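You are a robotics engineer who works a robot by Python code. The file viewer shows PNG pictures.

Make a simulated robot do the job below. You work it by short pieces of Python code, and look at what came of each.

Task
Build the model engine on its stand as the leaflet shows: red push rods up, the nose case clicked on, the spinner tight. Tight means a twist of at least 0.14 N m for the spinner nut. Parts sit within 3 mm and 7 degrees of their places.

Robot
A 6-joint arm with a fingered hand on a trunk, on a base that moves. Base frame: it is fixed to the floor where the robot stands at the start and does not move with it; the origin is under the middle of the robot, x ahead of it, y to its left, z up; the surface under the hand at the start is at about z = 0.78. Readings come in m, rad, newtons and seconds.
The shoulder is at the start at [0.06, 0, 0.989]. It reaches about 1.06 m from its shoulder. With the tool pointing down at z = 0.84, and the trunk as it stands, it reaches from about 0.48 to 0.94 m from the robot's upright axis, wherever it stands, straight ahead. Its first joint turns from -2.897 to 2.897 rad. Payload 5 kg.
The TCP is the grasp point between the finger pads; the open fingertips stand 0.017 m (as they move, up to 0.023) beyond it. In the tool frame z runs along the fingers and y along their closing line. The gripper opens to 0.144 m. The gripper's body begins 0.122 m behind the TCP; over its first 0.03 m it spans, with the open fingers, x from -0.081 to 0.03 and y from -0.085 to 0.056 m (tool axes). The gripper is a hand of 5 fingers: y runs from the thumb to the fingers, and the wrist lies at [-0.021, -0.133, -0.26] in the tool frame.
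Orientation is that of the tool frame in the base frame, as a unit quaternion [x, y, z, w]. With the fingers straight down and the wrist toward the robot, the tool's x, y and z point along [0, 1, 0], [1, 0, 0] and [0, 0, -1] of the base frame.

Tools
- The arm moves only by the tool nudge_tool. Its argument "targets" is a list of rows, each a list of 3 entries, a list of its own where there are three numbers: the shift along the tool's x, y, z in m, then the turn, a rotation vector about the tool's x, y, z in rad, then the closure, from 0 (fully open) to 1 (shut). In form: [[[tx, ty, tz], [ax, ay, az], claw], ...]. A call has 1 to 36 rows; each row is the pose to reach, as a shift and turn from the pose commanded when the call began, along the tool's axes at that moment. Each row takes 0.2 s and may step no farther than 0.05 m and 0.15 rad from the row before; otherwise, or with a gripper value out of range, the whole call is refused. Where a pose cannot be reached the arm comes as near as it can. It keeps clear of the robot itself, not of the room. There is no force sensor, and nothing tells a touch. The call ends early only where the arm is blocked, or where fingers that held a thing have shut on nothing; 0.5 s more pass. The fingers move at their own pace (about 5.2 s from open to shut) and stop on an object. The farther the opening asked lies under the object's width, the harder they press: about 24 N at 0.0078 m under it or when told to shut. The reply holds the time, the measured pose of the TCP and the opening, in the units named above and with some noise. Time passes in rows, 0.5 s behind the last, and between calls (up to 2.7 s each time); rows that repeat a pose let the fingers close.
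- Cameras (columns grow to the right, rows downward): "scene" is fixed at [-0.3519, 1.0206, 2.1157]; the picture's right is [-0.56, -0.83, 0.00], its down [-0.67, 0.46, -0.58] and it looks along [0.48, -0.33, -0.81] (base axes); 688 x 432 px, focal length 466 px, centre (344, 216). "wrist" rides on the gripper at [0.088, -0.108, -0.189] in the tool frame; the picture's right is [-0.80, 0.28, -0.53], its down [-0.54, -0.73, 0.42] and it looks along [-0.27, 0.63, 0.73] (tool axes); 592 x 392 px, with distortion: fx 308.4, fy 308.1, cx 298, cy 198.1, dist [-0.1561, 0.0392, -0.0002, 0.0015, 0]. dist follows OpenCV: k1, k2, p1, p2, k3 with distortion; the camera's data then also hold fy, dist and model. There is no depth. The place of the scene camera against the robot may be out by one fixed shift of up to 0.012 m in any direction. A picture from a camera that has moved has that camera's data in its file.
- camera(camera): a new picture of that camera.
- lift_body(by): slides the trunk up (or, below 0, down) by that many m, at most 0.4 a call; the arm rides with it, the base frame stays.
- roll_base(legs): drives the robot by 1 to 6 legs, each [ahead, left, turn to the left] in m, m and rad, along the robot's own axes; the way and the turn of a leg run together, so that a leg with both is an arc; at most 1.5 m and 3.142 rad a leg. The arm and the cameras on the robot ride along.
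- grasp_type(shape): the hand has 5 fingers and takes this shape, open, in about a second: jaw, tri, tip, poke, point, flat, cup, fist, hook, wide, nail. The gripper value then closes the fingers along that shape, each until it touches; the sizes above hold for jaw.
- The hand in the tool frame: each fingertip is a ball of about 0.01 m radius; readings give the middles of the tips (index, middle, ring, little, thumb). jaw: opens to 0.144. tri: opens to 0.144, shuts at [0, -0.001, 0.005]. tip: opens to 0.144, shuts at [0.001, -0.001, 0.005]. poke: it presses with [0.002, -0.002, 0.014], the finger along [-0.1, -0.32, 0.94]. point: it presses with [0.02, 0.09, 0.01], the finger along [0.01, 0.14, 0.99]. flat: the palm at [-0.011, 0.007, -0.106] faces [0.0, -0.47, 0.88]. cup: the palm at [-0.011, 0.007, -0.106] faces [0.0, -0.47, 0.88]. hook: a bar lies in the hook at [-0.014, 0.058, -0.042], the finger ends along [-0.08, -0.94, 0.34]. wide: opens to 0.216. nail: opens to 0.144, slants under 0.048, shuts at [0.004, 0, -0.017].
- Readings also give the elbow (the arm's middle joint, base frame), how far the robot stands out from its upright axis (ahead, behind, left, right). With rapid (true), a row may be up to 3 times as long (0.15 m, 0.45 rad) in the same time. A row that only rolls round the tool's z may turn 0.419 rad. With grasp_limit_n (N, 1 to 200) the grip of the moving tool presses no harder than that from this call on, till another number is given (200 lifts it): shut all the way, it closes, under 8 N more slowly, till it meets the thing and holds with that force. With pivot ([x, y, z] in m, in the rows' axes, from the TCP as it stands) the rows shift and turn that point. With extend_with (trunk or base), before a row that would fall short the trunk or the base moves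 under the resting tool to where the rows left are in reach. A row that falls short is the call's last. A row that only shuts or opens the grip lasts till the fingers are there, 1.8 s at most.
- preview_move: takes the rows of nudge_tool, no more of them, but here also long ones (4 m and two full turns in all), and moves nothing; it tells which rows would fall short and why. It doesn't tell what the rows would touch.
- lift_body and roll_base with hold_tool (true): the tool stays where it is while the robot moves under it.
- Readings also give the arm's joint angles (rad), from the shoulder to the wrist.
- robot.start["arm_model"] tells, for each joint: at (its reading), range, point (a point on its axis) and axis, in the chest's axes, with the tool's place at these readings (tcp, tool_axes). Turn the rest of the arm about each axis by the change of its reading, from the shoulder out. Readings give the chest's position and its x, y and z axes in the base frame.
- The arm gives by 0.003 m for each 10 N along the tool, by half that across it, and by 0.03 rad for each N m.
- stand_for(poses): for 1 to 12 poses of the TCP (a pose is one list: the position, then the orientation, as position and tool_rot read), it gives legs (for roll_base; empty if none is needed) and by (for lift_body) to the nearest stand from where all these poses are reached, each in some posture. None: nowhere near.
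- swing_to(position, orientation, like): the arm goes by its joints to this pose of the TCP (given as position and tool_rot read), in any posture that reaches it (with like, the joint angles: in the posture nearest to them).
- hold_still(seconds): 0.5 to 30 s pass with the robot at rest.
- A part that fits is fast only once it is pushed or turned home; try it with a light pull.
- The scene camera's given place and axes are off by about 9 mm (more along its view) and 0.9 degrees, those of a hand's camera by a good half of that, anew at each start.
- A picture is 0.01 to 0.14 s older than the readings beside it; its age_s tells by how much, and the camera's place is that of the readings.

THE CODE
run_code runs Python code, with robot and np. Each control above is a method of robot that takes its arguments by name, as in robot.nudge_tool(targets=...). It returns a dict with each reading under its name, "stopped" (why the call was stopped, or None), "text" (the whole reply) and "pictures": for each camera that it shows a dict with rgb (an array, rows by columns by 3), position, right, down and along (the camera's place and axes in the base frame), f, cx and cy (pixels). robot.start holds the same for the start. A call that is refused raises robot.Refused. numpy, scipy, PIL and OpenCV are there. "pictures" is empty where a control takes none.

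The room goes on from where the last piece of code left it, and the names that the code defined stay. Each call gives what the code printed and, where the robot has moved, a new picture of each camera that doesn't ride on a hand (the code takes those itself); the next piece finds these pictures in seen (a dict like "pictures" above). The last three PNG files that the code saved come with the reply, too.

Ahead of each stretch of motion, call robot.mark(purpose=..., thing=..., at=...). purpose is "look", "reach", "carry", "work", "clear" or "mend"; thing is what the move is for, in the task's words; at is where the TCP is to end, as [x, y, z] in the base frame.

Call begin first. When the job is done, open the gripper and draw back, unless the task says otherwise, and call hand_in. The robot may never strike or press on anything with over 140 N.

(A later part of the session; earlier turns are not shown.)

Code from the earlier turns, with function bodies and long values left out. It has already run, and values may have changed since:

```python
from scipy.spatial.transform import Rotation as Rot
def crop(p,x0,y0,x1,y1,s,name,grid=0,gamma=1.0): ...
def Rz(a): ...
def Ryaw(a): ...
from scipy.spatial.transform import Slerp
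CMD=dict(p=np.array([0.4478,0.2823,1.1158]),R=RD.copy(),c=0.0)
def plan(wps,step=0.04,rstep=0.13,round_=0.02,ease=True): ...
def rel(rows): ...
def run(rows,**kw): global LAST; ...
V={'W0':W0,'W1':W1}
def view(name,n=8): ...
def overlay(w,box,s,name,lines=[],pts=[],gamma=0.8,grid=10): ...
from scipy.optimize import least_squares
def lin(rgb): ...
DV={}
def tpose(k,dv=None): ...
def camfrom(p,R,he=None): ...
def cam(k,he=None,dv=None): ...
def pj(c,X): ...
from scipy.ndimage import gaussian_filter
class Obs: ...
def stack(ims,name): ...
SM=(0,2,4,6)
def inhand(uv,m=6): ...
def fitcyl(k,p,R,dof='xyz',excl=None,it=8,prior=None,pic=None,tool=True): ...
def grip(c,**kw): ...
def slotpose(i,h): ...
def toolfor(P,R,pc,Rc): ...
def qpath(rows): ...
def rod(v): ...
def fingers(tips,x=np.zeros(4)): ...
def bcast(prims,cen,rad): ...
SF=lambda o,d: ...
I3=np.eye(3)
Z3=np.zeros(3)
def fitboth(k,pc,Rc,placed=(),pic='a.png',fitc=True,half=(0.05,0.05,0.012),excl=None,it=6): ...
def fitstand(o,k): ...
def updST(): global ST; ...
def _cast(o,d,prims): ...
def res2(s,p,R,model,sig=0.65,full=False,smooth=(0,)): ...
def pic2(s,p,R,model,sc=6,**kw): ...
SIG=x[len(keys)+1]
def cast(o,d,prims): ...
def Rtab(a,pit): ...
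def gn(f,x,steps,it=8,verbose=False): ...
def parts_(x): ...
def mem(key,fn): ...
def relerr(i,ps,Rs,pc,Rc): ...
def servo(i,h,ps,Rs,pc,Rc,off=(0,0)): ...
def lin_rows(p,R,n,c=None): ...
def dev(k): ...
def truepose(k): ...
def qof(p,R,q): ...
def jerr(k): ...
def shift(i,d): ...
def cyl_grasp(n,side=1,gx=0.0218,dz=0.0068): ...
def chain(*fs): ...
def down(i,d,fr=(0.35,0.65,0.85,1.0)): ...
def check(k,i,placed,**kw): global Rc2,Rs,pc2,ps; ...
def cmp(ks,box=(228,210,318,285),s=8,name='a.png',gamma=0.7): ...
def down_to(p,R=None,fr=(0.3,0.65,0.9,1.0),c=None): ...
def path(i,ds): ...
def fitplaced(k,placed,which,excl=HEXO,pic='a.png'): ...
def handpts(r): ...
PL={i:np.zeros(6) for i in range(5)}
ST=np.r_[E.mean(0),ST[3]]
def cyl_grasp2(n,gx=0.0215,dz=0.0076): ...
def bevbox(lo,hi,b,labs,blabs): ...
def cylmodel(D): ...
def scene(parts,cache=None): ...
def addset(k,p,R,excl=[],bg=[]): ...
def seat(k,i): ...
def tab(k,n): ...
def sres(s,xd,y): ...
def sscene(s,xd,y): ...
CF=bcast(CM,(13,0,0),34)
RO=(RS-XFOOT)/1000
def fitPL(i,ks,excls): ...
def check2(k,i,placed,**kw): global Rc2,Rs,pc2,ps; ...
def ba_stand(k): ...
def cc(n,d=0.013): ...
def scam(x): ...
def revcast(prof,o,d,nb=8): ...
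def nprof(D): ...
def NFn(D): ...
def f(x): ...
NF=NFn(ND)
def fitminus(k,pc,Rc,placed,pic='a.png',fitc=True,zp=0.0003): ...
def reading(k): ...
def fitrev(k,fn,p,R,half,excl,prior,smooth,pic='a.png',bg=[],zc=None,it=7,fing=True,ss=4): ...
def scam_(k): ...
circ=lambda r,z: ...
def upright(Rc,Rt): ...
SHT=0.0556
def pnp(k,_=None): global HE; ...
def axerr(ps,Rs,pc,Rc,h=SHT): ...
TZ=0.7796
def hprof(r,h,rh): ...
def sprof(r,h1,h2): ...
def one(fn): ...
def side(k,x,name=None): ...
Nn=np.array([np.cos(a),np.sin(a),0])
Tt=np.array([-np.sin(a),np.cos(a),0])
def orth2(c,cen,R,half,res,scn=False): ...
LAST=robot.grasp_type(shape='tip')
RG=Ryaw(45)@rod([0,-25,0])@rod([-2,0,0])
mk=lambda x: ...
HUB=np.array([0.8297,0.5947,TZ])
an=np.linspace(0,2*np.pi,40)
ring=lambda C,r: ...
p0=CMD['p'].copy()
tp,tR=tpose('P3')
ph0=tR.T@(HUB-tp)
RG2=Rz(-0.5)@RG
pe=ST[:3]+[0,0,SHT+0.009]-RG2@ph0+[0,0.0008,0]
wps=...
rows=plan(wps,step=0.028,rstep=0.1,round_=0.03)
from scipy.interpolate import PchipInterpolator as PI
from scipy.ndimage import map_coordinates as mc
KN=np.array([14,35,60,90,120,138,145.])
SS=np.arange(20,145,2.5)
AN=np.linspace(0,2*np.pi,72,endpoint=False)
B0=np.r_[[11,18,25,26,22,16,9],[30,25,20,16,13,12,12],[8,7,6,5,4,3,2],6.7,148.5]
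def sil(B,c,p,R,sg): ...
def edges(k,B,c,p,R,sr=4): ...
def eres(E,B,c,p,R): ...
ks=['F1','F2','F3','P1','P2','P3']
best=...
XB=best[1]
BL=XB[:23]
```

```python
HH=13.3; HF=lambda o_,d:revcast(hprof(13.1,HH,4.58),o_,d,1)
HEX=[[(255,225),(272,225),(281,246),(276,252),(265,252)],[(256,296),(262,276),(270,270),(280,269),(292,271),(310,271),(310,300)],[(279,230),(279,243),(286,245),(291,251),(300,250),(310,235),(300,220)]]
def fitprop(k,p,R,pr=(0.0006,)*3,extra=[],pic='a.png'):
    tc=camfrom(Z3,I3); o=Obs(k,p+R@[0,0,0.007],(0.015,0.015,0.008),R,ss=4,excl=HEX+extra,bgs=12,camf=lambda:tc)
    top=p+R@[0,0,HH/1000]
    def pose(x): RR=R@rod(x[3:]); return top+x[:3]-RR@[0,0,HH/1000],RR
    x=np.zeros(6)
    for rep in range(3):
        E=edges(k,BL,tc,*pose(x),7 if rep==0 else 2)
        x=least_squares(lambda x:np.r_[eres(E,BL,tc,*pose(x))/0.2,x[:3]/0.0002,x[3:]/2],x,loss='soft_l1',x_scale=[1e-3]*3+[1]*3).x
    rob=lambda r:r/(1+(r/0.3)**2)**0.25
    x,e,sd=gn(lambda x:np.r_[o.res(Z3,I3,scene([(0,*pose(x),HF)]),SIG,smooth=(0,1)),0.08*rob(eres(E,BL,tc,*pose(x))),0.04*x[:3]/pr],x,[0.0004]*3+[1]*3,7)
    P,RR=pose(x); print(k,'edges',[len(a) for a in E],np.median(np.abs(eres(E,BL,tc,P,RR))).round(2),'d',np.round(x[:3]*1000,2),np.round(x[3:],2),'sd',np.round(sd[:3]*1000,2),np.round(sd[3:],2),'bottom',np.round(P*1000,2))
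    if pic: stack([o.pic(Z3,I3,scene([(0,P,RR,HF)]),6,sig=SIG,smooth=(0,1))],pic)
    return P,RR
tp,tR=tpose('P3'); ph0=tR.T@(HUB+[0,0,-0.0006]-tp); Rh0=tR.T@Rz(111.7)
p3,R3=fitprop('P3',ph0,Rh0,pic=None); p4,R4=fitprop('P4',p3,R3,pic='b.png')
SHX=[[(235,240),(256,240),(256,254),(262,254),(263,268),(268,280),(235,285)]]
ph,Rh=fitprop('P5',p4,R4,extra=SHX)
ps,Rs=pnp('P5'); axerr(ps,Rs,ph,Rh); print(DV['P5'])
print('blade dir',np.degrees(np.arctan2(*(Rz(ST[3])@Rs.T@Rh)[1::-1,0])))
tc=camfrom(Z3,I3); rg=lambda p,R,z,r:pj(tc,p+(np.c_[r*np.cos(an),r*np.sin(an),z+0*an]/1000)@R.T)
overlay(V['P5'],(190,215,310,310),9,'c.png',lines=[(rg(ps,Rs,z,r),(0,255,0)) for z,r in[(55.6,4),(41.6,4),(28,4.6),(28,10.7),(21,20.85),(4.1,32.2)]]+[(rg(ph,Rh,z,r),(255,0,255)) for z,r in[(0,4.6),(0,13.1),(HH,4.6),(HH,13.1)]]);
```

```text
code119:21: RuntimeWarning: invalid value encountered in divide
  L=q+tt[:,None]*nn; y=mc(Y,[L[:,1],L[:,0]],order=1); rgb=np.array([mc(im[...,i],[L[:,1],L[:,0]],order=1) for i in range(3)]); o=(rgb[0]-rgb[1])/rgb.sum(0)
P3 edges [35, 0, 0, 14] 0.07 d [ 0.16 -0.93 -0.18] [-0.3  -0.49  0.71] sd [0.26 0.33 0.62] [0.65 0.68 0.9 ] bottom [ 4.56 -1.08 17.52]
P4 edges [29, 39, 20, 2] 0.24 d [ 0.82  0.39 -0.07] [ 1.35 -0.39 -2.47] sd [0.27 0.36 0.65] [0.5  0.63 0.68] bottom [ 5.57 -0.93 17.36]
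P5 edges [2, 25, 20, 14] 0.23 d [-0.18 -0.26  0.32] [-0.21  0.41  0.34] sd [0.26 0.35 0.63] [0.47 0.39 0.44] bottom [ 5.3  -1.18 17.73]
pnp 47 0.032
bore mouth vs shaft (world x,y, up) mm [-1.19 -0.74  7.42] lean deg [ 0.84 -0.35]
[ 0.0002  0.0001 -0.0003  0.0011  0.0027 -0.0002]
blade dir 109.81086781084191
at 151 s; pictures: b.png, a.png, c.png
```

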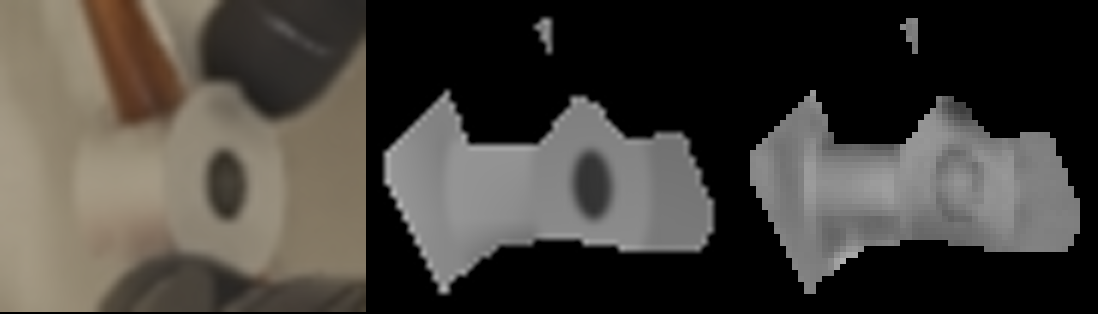

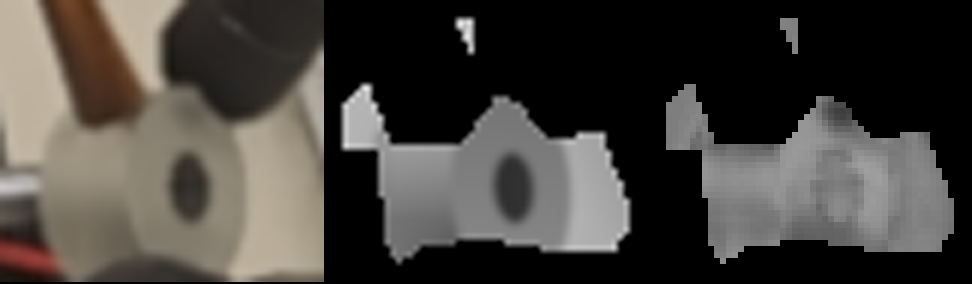

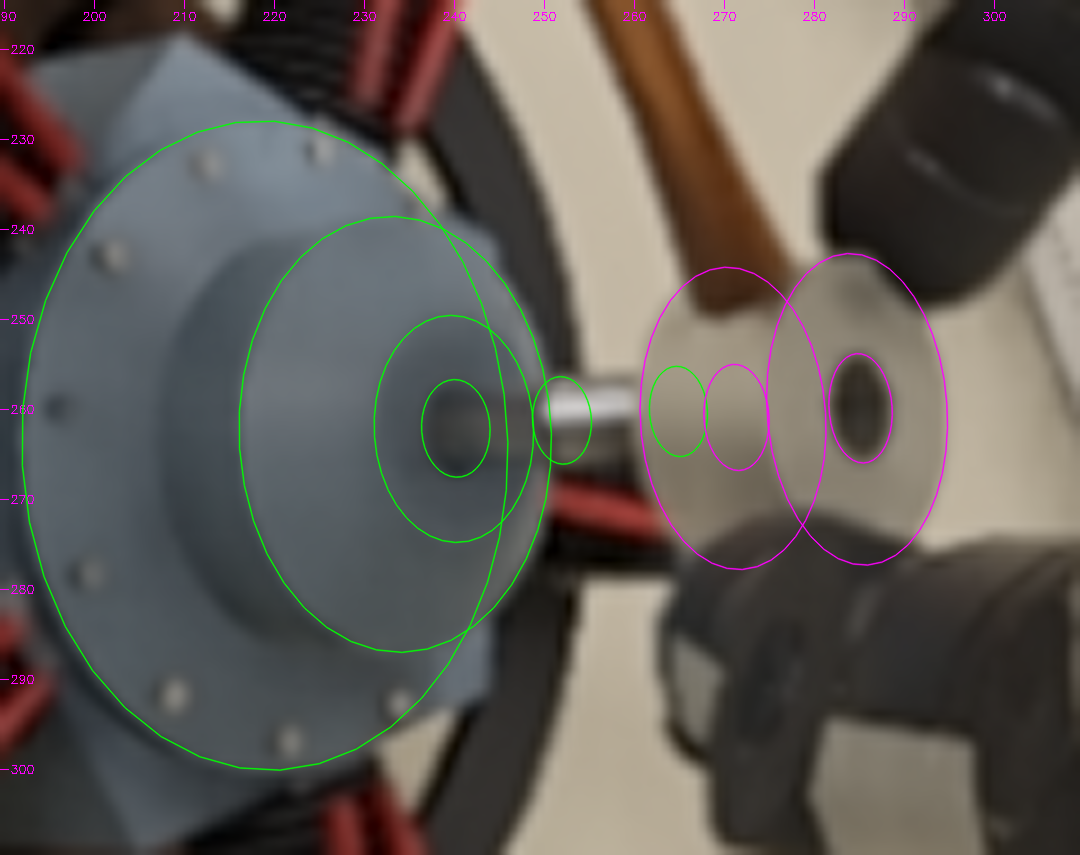

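```python
def fiteng(k,excl,pic='a.png',rp=0.1,extra=[],nz=False):
    tc=camfrom(Z3,I3); tp,tR=tpose(k); ps=tR.T@(ST[:3]-tp); Rs=tR.T@Rz(ST[3])
    if 'stand' in V[k]: ps,Rs=V[k]['stand']
    o1=Obs(k,ps+Rs@[0,0,-0.005],(0.065,0.065,0.018),Rs,ss=3,excl=excl,bgs=20,camf=lambda:tc); c1={}
    def mk(y):
        P=ps+y[:3];R=rod(y[3:6])@Rs
        return scene([(0,P,R,SF)]+[(0,P+R@Rz(72*i)@(np.array([RO,0,-0.008])+PL[i][:3]),R@Rz(72*i)@rod(PL[i][3:]),CF) for i in range(5)]+[(0,P+(R@y[6:] if nz else 0),R,NF)],c1)
    sm=tuple(SM)+tuple(6*64+i for i in(2,3,4))
    x,e,sd=gn(lambda y:np.r_[o1.res(Z3,I3,mk(y),SIG,smooth=sm),y[3:6]*0.08/rp],np.zeros(9 if nz else 6),[0.0004]*3+[0.6]*3+[0.0004]*3*nz,5)
    if pic: stack([o1.pic(Z3,I3,mk(x),3,sig=SIG,smooth=sm)],pic)
    print(k,'e',round(e,4),np.round(x[:3]*1000,2),np.round(x[3:6],2),np.round(x[6:]*1000,2),np.round(sd[:3]*1000,2)); return ps+x[:3],rod(x[3:6])@Rs
PEX=[[(232,150),(258,235),(259,250),(248,254),(248,268),(262,270),(262,330),(300,392),(592,392),(592,0),(232,0)]]
for i in range(5): PL.setdefault(i,np.zeros(6))
a,b=fiteng('P5',PEX,nz=True); axerr(a,b,ph,Rh); print(PL)
```

```text
P5 e 0.0112 [-0.07 -0.   -0.02] [-0.   -0.15 -0.08] [0.01 0.12 0.11] [0.02 0.03 0.05]
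bore mouth vs shaft (world x,y, up) mm [-1.13 -0.84  7.37] lean deg [ 0.93 -0.48]
{0: array([ 0.0003, -0.0005,  0.0001, -0.8162, -0.2281, -0.1251]), 1: array([ 0.0001,  0.0001, -0.0008,  0.0347, -0.4143,  0.3488]), 2: array([0., 0., 0., 0., 0., 0.]), 3: array([-0.0005,  0.    ,  0.    ,  0.2123, -0.0599,  0.085 ]), 4: array([0.0001, 0.0003, 0.0005, 0.4179, 0.0976, 3.1417])}
at 151 s; pictures: a.png
```

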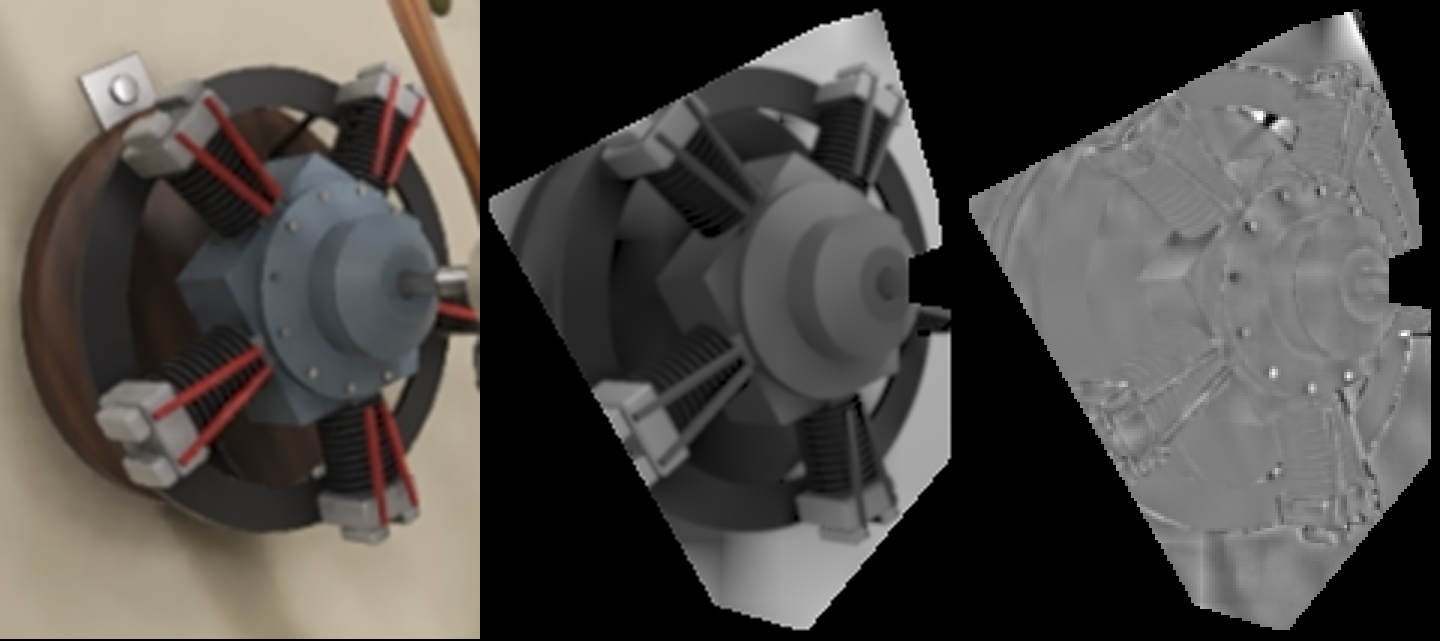

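```python
def pchk(k,kp,h=SHT,fit=True):
    global ph,Rh,ps,Rs
    view(k,8)
    if fit: p_,R_=fitprop(k,ph,Rh,pr=(0.0003,)*3,extra=SHX,pic=None)
    ps,Rs=pnp(k); axerr(ps,Rs,ph,Rh,h)
    if fit: axerr(ps,Rs,p_,R_,h); V[k]['prop']=(p_,R_)
    print('true-cmd',np.round((ST[:3]-Rz(ST[3])@Rs.T@ps-CMD['p'])*1000,2))
    cmp([kp,k],box=(235,225,315,295),s=7,name='a.png')
    stack([np.hstack([crop(V[j],150,40,360,392,2,None,50) for j in(kp,k)]+[crop(np.clip(128+2*(V[k]['rgb']-V[kp]['rgb']),0,255),150,40,360,392,2,None)])],'b.png')
print('true-cmd',np.round((ST[:3]-Rz(ST[3])@Rs.T@ps-CMD['p'])*1000,2))
run(down_to(CMD['p']+[0.0012,0.0007,-0.0062]))
pchk('P6','P5')
```

```text
true-cmd [ 0.14 -1.49 -0.55]
t 151.6 stopped None pos [0.6379, 0.0616, 0.9198] rot [0.375, 0.902, -0.07, 0.204] w 0.0233 q [0.613, 0.286, 0.0, 1.768, 0.686, 0.901, -2.367]
  rows 4 meas-cmd mm [-1.3 -0.3  0.5] deg [-0.09  0.31 -0.15]
P6 edges [2, 23, 20, 13] 0.23 d [ 0.04 -0.01 -0.05] [ 0.17  0.08 -0.08] sd [0.16 0.22 0.39] [0.49 0.42 0.47] bottom [ 5.33 -1.24 17.67]
pnp 44 0.041
bore mouth vs shaft (world x,y, up) mm [-0.58  1.86  0.83] lean deg [ 0.94 -0.35]
bore mouth vs shaft (world x,y, up) mm [-0.66  1.86  0.86] lean deg [ 1.07 -0.22]
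true-cmd [-0.42  0.4  -0.94]
at 152 s; pictures: scene, a.png, b.png
```

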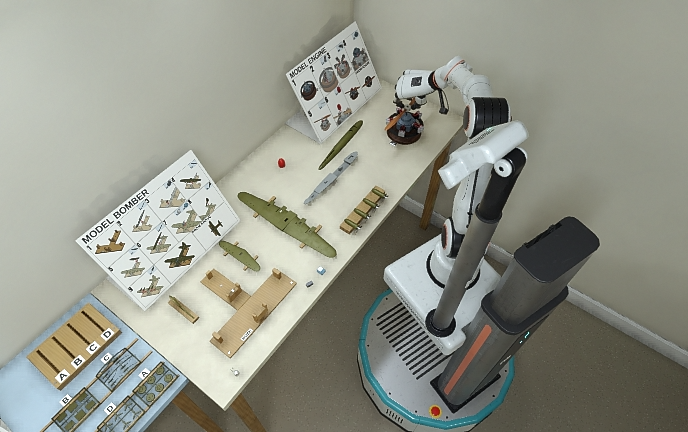

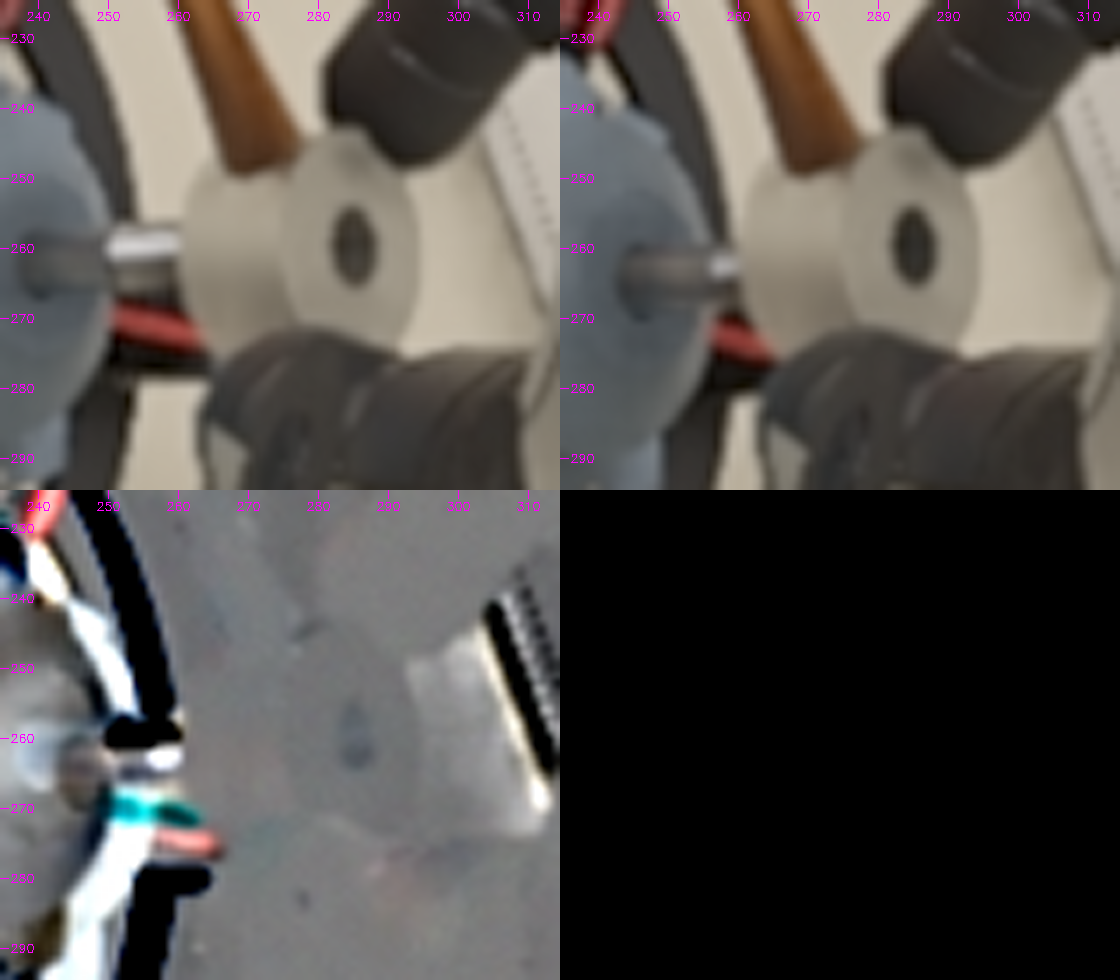

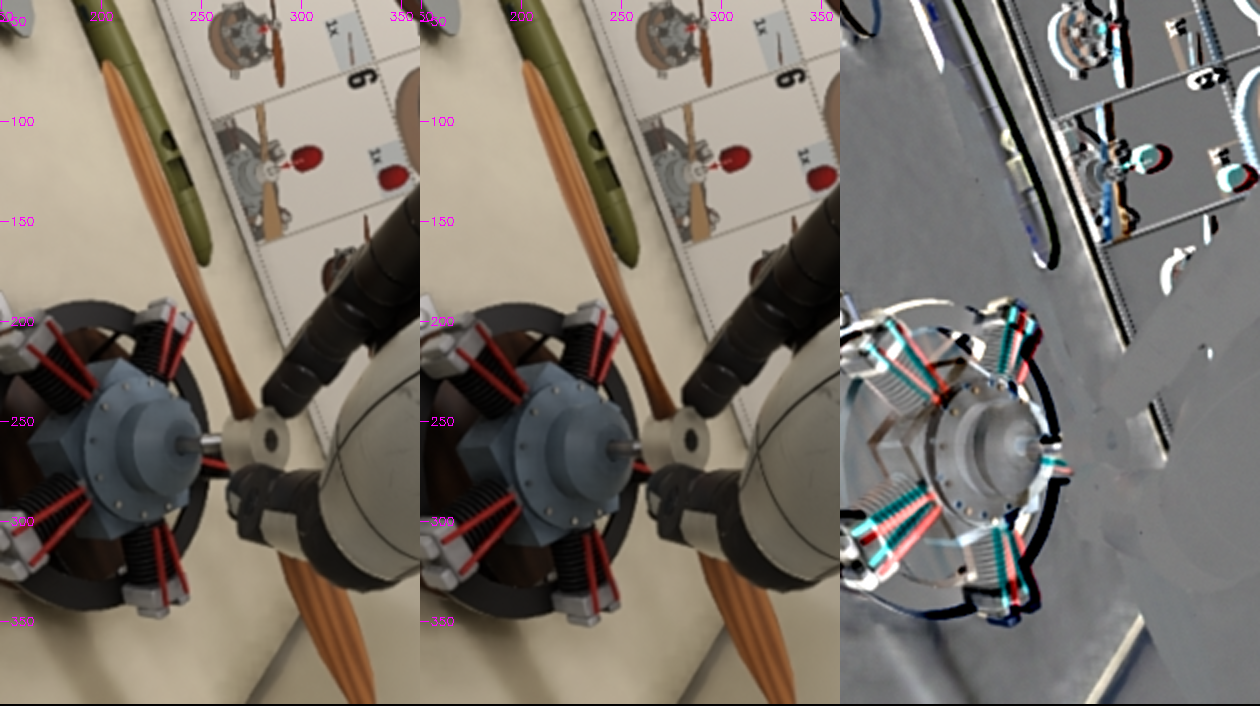

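```python
run(down_to(CMD['p']+[0.0004,-0.0011,-0.0011],fr=(0.5,1.0)))
pchk('P7','P6')
```

```text
t 152.3 stopped None pos [0.6393, 0.0609, 0.9178] rot [0.375, 0.902, -0.069, 0.204] w 0.0233 q [0.614, 0.29, 0.0, 1.766, 0.688, 0.901, -2.368]
  rows 2 meas-cmd mm [-0.3  0.1 -0.4] deg [ 0.01  0.27 -0.13]
P7 edges [1, 20, 20, 14] 0.26 d [ 0.06 -0.07 -0.1 ] [ 0.19  0.09 -0.06] sd [0.17 0.23 0.4 ] [0.52 0.43 0.49] bottom [ 5.36 -1.3  17.63]
pnp 44 0.044
bore mouth vs shaft (world x,y, up) mm [-0.01  0.77 -0.07] lean deg [ 0.87 -0.37]
bore mouth vs shaft (world x,y, up) mm [-0.16  0.75 -0.01] lean deg [ 1.02 -0.23]
true-cmd [-0.27  0.4  -0.74]
at 152 s; pictures: scene, a.png, b.png
```

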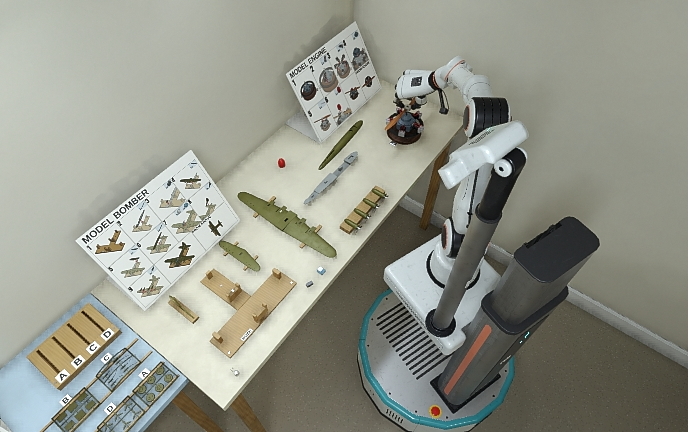

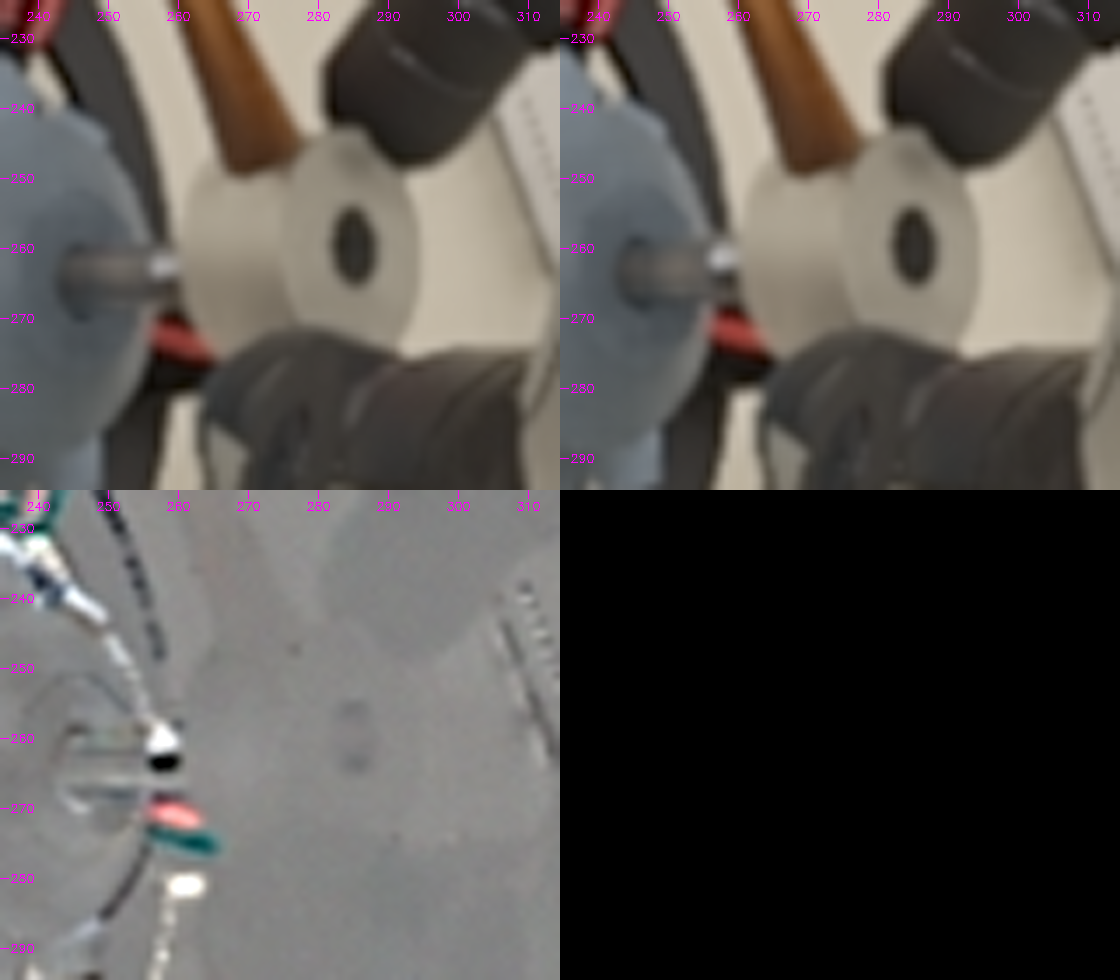

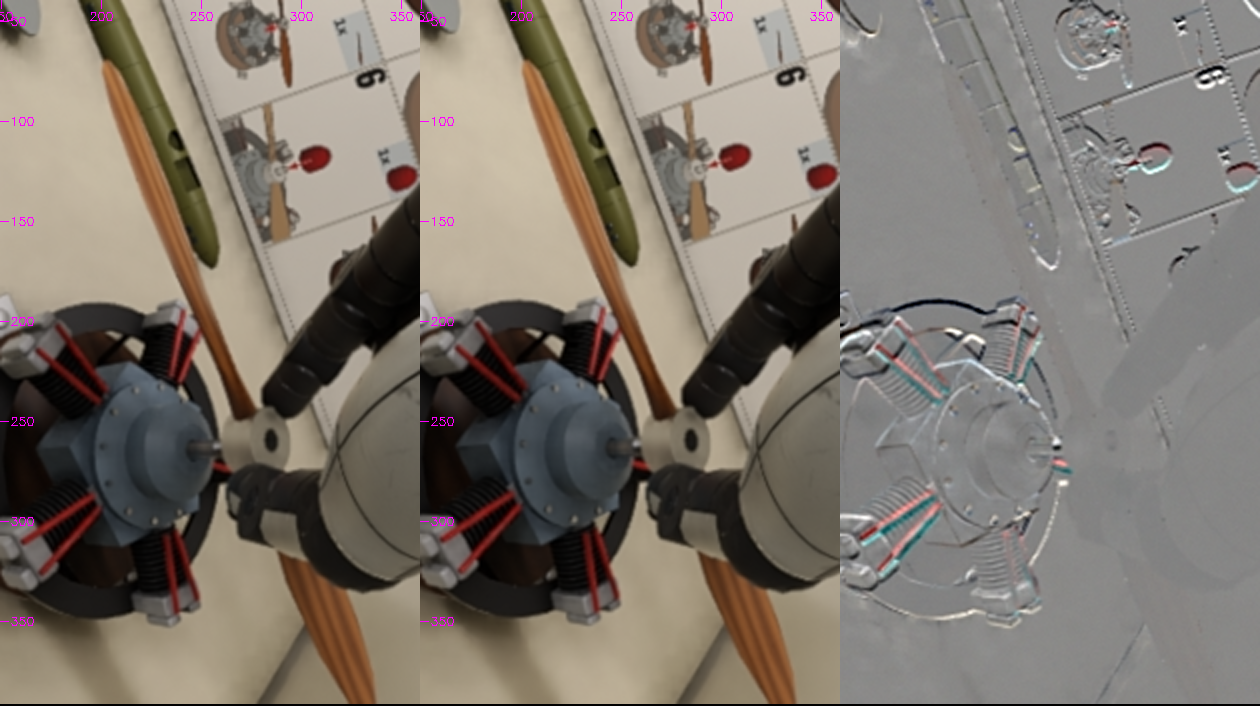

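```python
p0=CMD['p'].copy()
run([(p0+[0.0001,-0.0006,z],CMD['R'],1.0) for z in(-0.0002,-0.001,-0.002)])
pchk('P8','P7')
```

```text
t 153.2 stopped None pos [0.6404, 0.0592, 0.9154] rot [0.375, 0.902, -0.069, 0.204] w 0.0233 q [0.613, 0.298, 0.0, 1.761, 0.689, 0.899, -2.37]
  rows 3 meas-cmd mm [ 0.7 -1.  -0.8] deg [ 0.01  0.27 -0.13]
P8 edges [0, 22, 21, 14] 0.24 d [ 0.05 -0.1  -0.07] [ 1.24 -2.14  0.14] sd [0.17 0.23 0.4 ] [0.52 0.42 0.48] bottom [ 5.86 -1.34 17.4 ]
pnp 43 0.035
bore mouth vs shaft (world x,y, up) mm [ 2.21 -0.24 -2.46] lean deg [ 0.92 -0.44]
bore mouth vs shaft (world x,y, up) mm [ 1.64  0.1  -2.4 ] lean deg [ 2.81 -2.03]
true-cmd [ 1.86 -0.03 -1.12]
at 153 s; pictures: scene, a.png, b.png
```

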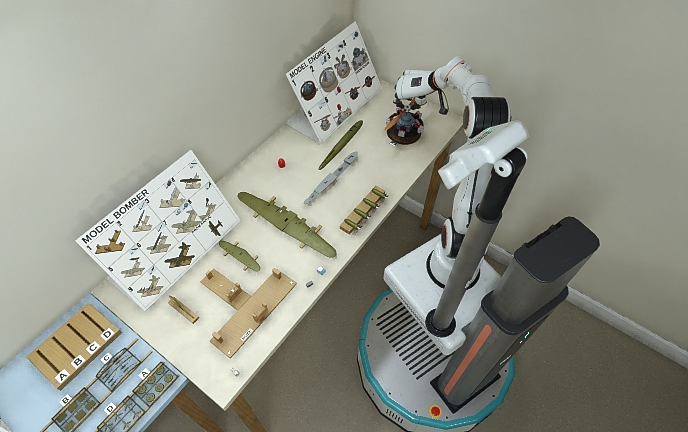

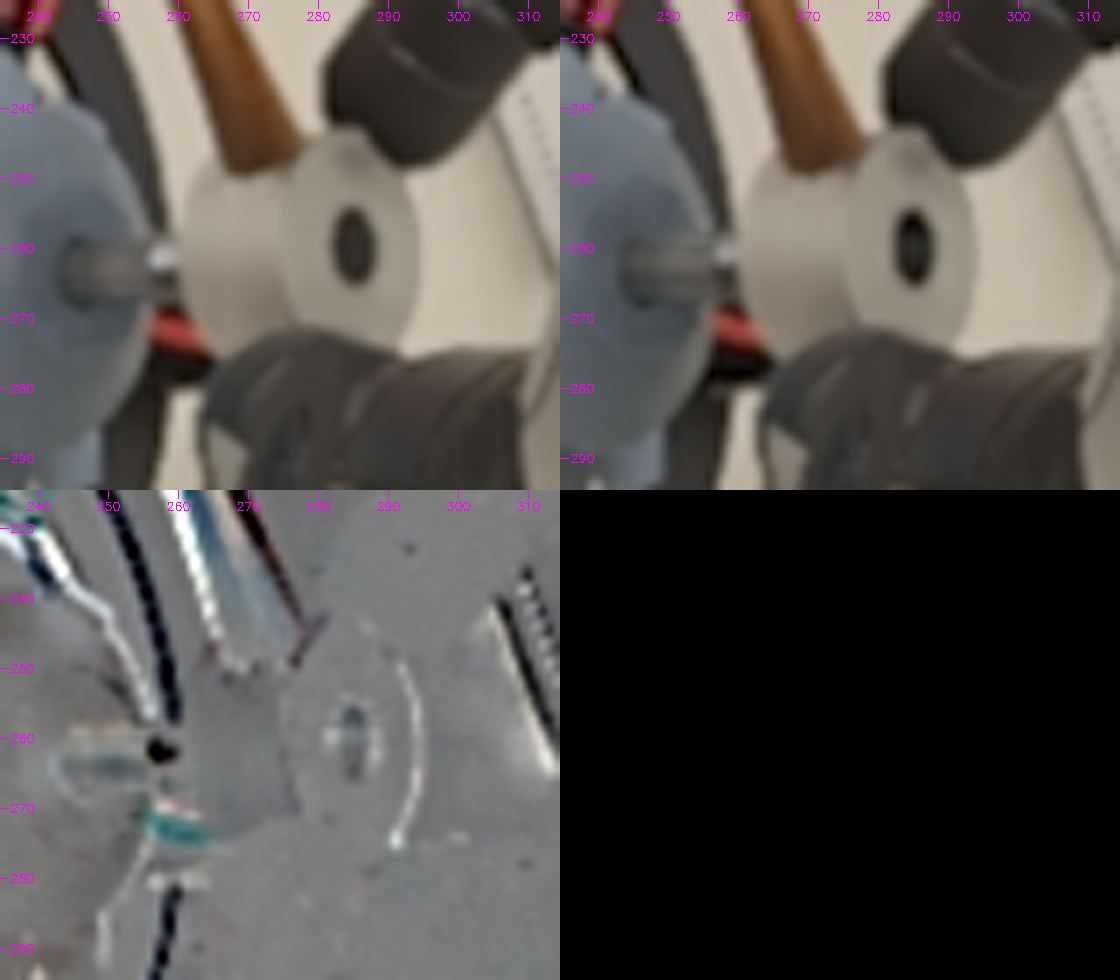

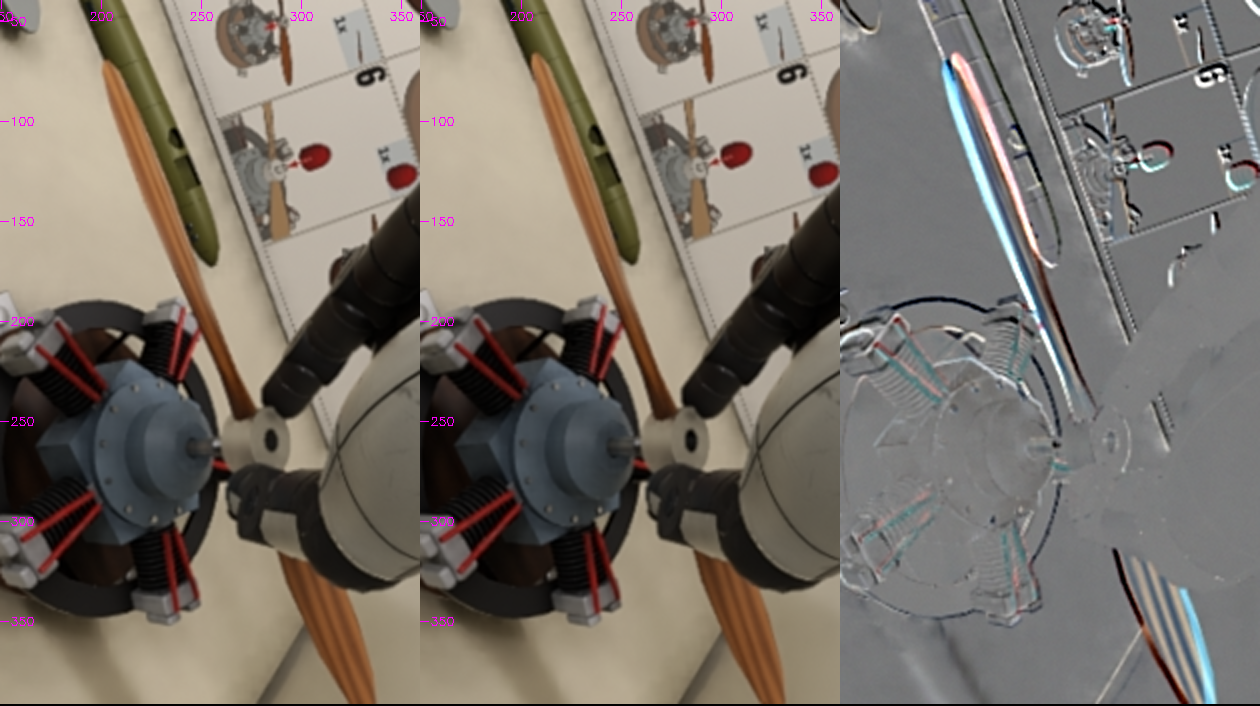

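```python
p0=CMD['p'].copy()
run([(p0+[-0.0002,0.0003,z],CMD['R'],1.0) for z in(-0.0005,-0.0018,-0.0035,-0.005,-0.006)])
pchk('P9','P8')
```

```text
t 154.4 stopped None pos [0.6394, 0.0601, 0.9111] rot [0.375, 0.902, -0.069, 0.204] w 0.0233 q [0.614, 0.3, 0.0, 1.775, 0.707, 0.888, -2.386]
  rows 5 meas-cmd mm [-0.1 -0.4  0.9] deg [ 0.01  0.27 -0.13]
P9 edges [4, 22, 19, 15] 0.18 d [ 0.   -0.03 -0.07] [ 0.2  -0.31 -0.03] sd [0.17 0.22 0.39] [0.48 0.38 0.44] bottom [ 5.38 -1.23 17.62]
pnp 44 0.037
bore mouth vs shaft (world x,y, up) mm [ 0.05  0.95 -7.6 ] lean deg [ 0.89 -0.35]
bore mouth vs shaft (world x,y, up) mm [-0.06  1.   -7.54] lean deg [ 1.18 -0.57]
true-cmd [-0.11  0.9  -0.27]
at 154 s; pictures: scene, a.png, b.png
```

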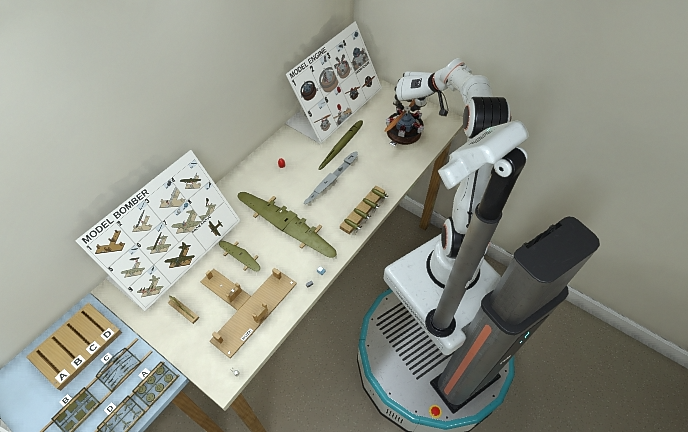

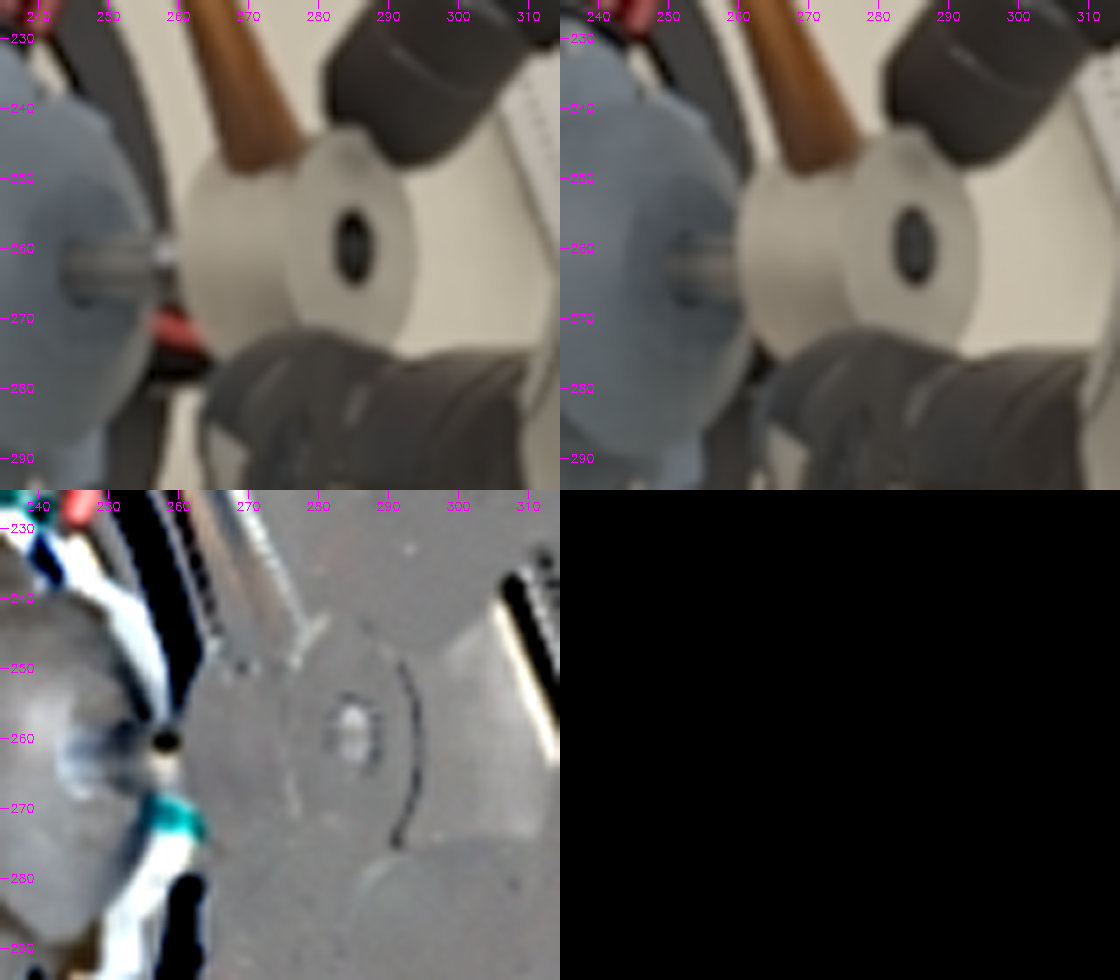

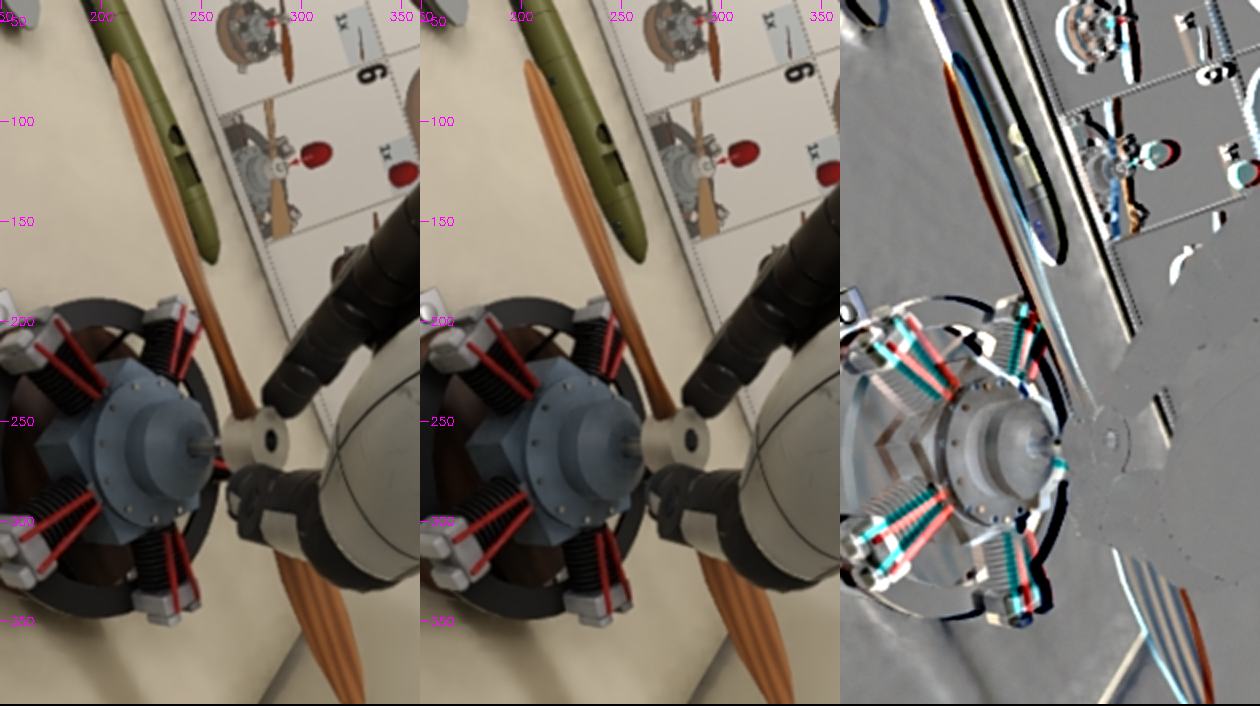

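```python
run(down_to(CMD['p']+[0.0002,-0.0004,-0.0203],fr=(0.1,0.3,0.52,0.74,0.9,1.0)))
pchk('P10','P9',h=0.028)
```

```text
t 155.9 stopped None pos [0.6398, 0.0584, 0.8909] rot [0.374, 0.902, -0.069, 0.205] w 0.0234 q [0.616, 0.326, 0.0, 1.792, 0.752, 0.862, -2.433]
  rows 6 meas-cmd mm [ 0.1 -1.7  1. ] deg [-0.05  0.17 -0.02]
P10 edges [31, 20, 17, 14] 0.2 d [-0.38  0.25 -0.14] [-0.14 -0.45  0.14] sd [0.33 0.37 0.6 ] [0.84 0.56 0.68] bottom [ 4.99 -0.86 17.55]
pnp 46 0.041
bore mouth vs shaft (world x,y, up) mm [ 0.6  -0.78 -0.49] lean deg [ 0.78 -0.4 ]
bore mouth vs shaft (world x,y, up) mm [ 0.97 -0.7  -0.19] lean deg [ 0.8  -0.87]
true-cmd [ 0.2  -0.46 -0.47]
at 156 s; pictures: scene, a.png, b.png
```

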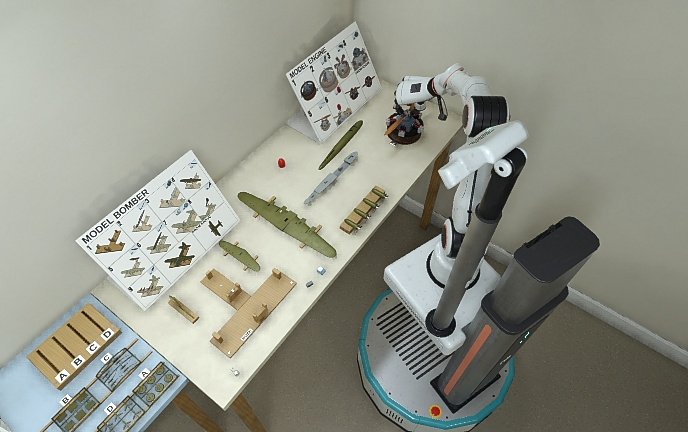

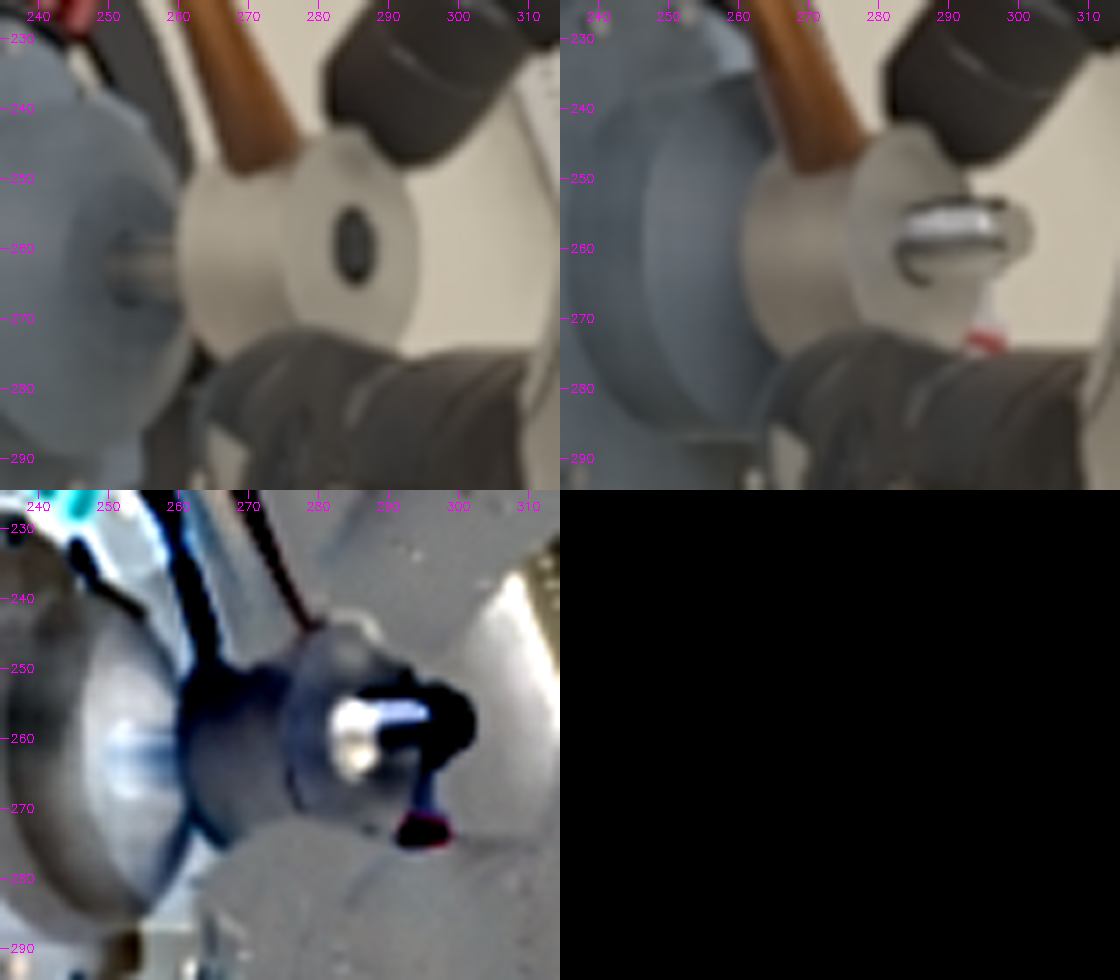

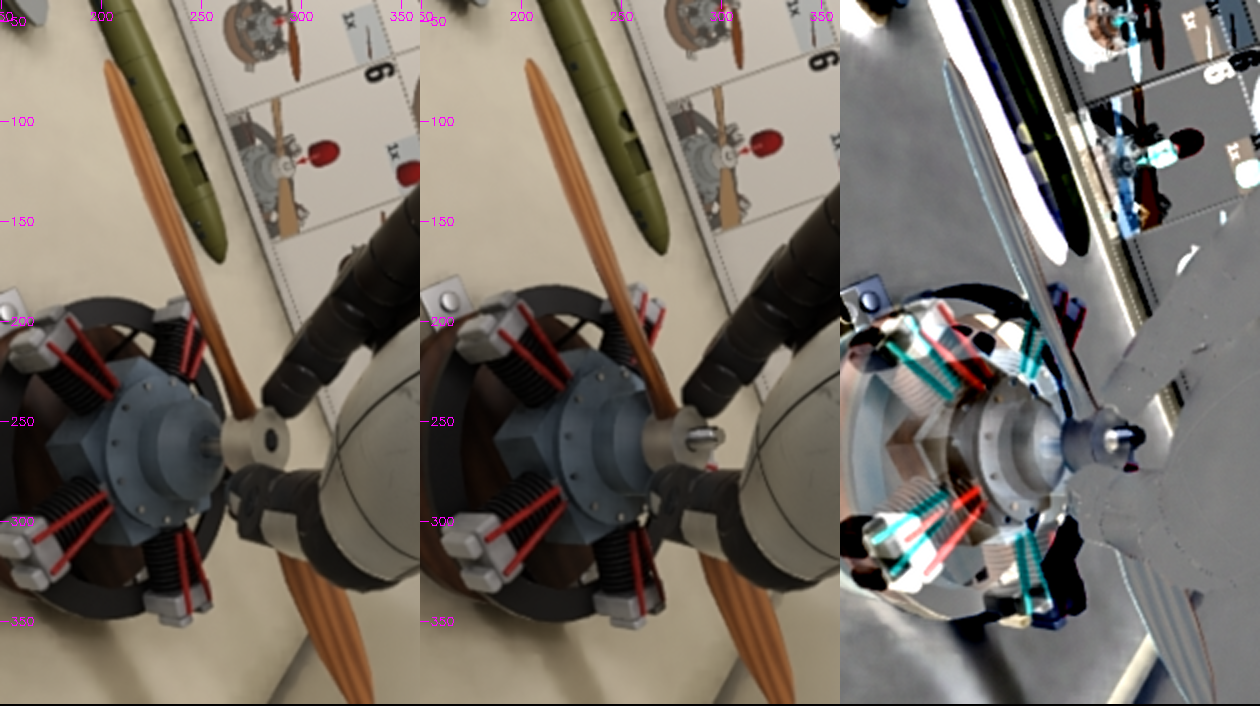

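```python
robot.mark(purpose='clear',thing='propeller',at=[0.64,0.075,0.945])
p0=CMD['p'].copy(); RS=Ryaw(30)@rod([-1.5,0,0])
Rm=Slerp([0,1],Rot.from_matrix([CMD['R'],RS]))(0.2).as_matrix()
rows=chain(lambda:[(p0,CMD['R'],0.72)],lambda:plan([(np.r_[p0[:2],0.922],None,0.70),([0.64,0.075,0.945],Rm,0.70)],step=0.018,round_=0.008))
run(rows)
view('P11',8)
robot.mark(purpose='reach',thing='spinner',at=[0.7562,0.555,0.799])
LAST=robot.grasp_type(shape='tri'); CMD['c']=0.0
SPN=np.array([0.7562,0.5550,TZ])
pre=SPN+[0,0,0.06]-0.004*Nn
wps=[([0.675,0.44,0.925],RS,0.62),([0.74,0.548,0.875],RS,0.68),(pre,RS,0.68)]
rows=plan(wps,step=0.03,rstep=0.1,round_=0.03); print(len(rows))
run(rows,grasp_limit_n=10)
view('S1',8); reading('S1'); print(LAST['fingertips'])
crop(V['S1'],0,0,592,392,2,'a.png',50,0.8); crop(V['P11'],100,50,380,392,3,'b.png',50,0.8)
def fitspn(k,x0,excl=[]):
    o=Obs(k,SPN+[0,0,0.017],(0.018,0.018,0.02),0,ss=4,bgs=10,excl=excl)
    mk=lambda x:scene([(0,np.array([x[0],x[1],TZ]),I3,one(lambda o_,d:revcast(sprof(*x[2:]),o_,d,1)))])
    x,e,sd=gn(lambda x:o.res(Z3,I3,mk(x),SIG,smooth=(0,1)),x0,[0.0005,0.0005,0.5,2,2],10)
    print(k,x,e,sd); stack([o.pic(Z3,I3,mk(x),5,sig=SIG,smooth=(0,1))],'c.png'); return x
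xs=fitspn('S1',[0.7562,0.555,13.3,14.4,21],[[(250,300),(258,286),(272,281),(310,284),(310,340),(250,340)]])
```

```text
t 158.6 stopped None pos [0.6392, 0.0734, 0.945] rot [0.399, 0.9, -0.055, 0.167] w 0.0435 q [0.595, 0.279, 0.0, 1.7, 0.569, 0.979, -2.182]
  rows 7 meas-cmd mm [-0.8 -1.6  0. ] deg [-0.32  0.14  0.24]
21
t 164.9 stopped None pos [0.7519, 0.5542, 0.8393] rot [0.5, 0.866, 0.01, 0.005] w 0.0481 q [-0.234, 0.585, 0.0, 1.489, 0.283, 0.522, -0.74]
  rows 21 meas-cmd mm [-0.5  0.5 -0.3] deg [-0.04  0.23 -0.  ]
[[0.012, 0.0334, 0.0051], [-0.0127, 0.0334, 0.0043], [-0.035, -0.0095, -0.0779], [-0.0523, -0.0111, -0.0877], [0.0001, -0.0345, 0.0039]]
S1 [ 0.7553  0.5556 13.3261 12.0447 24.1617] 0.009868268193372866 [0.0001 0.0001 0.103  0.9439 1.0939]
at 165 s; pictures: scene, a.png, b.png, c.png
```

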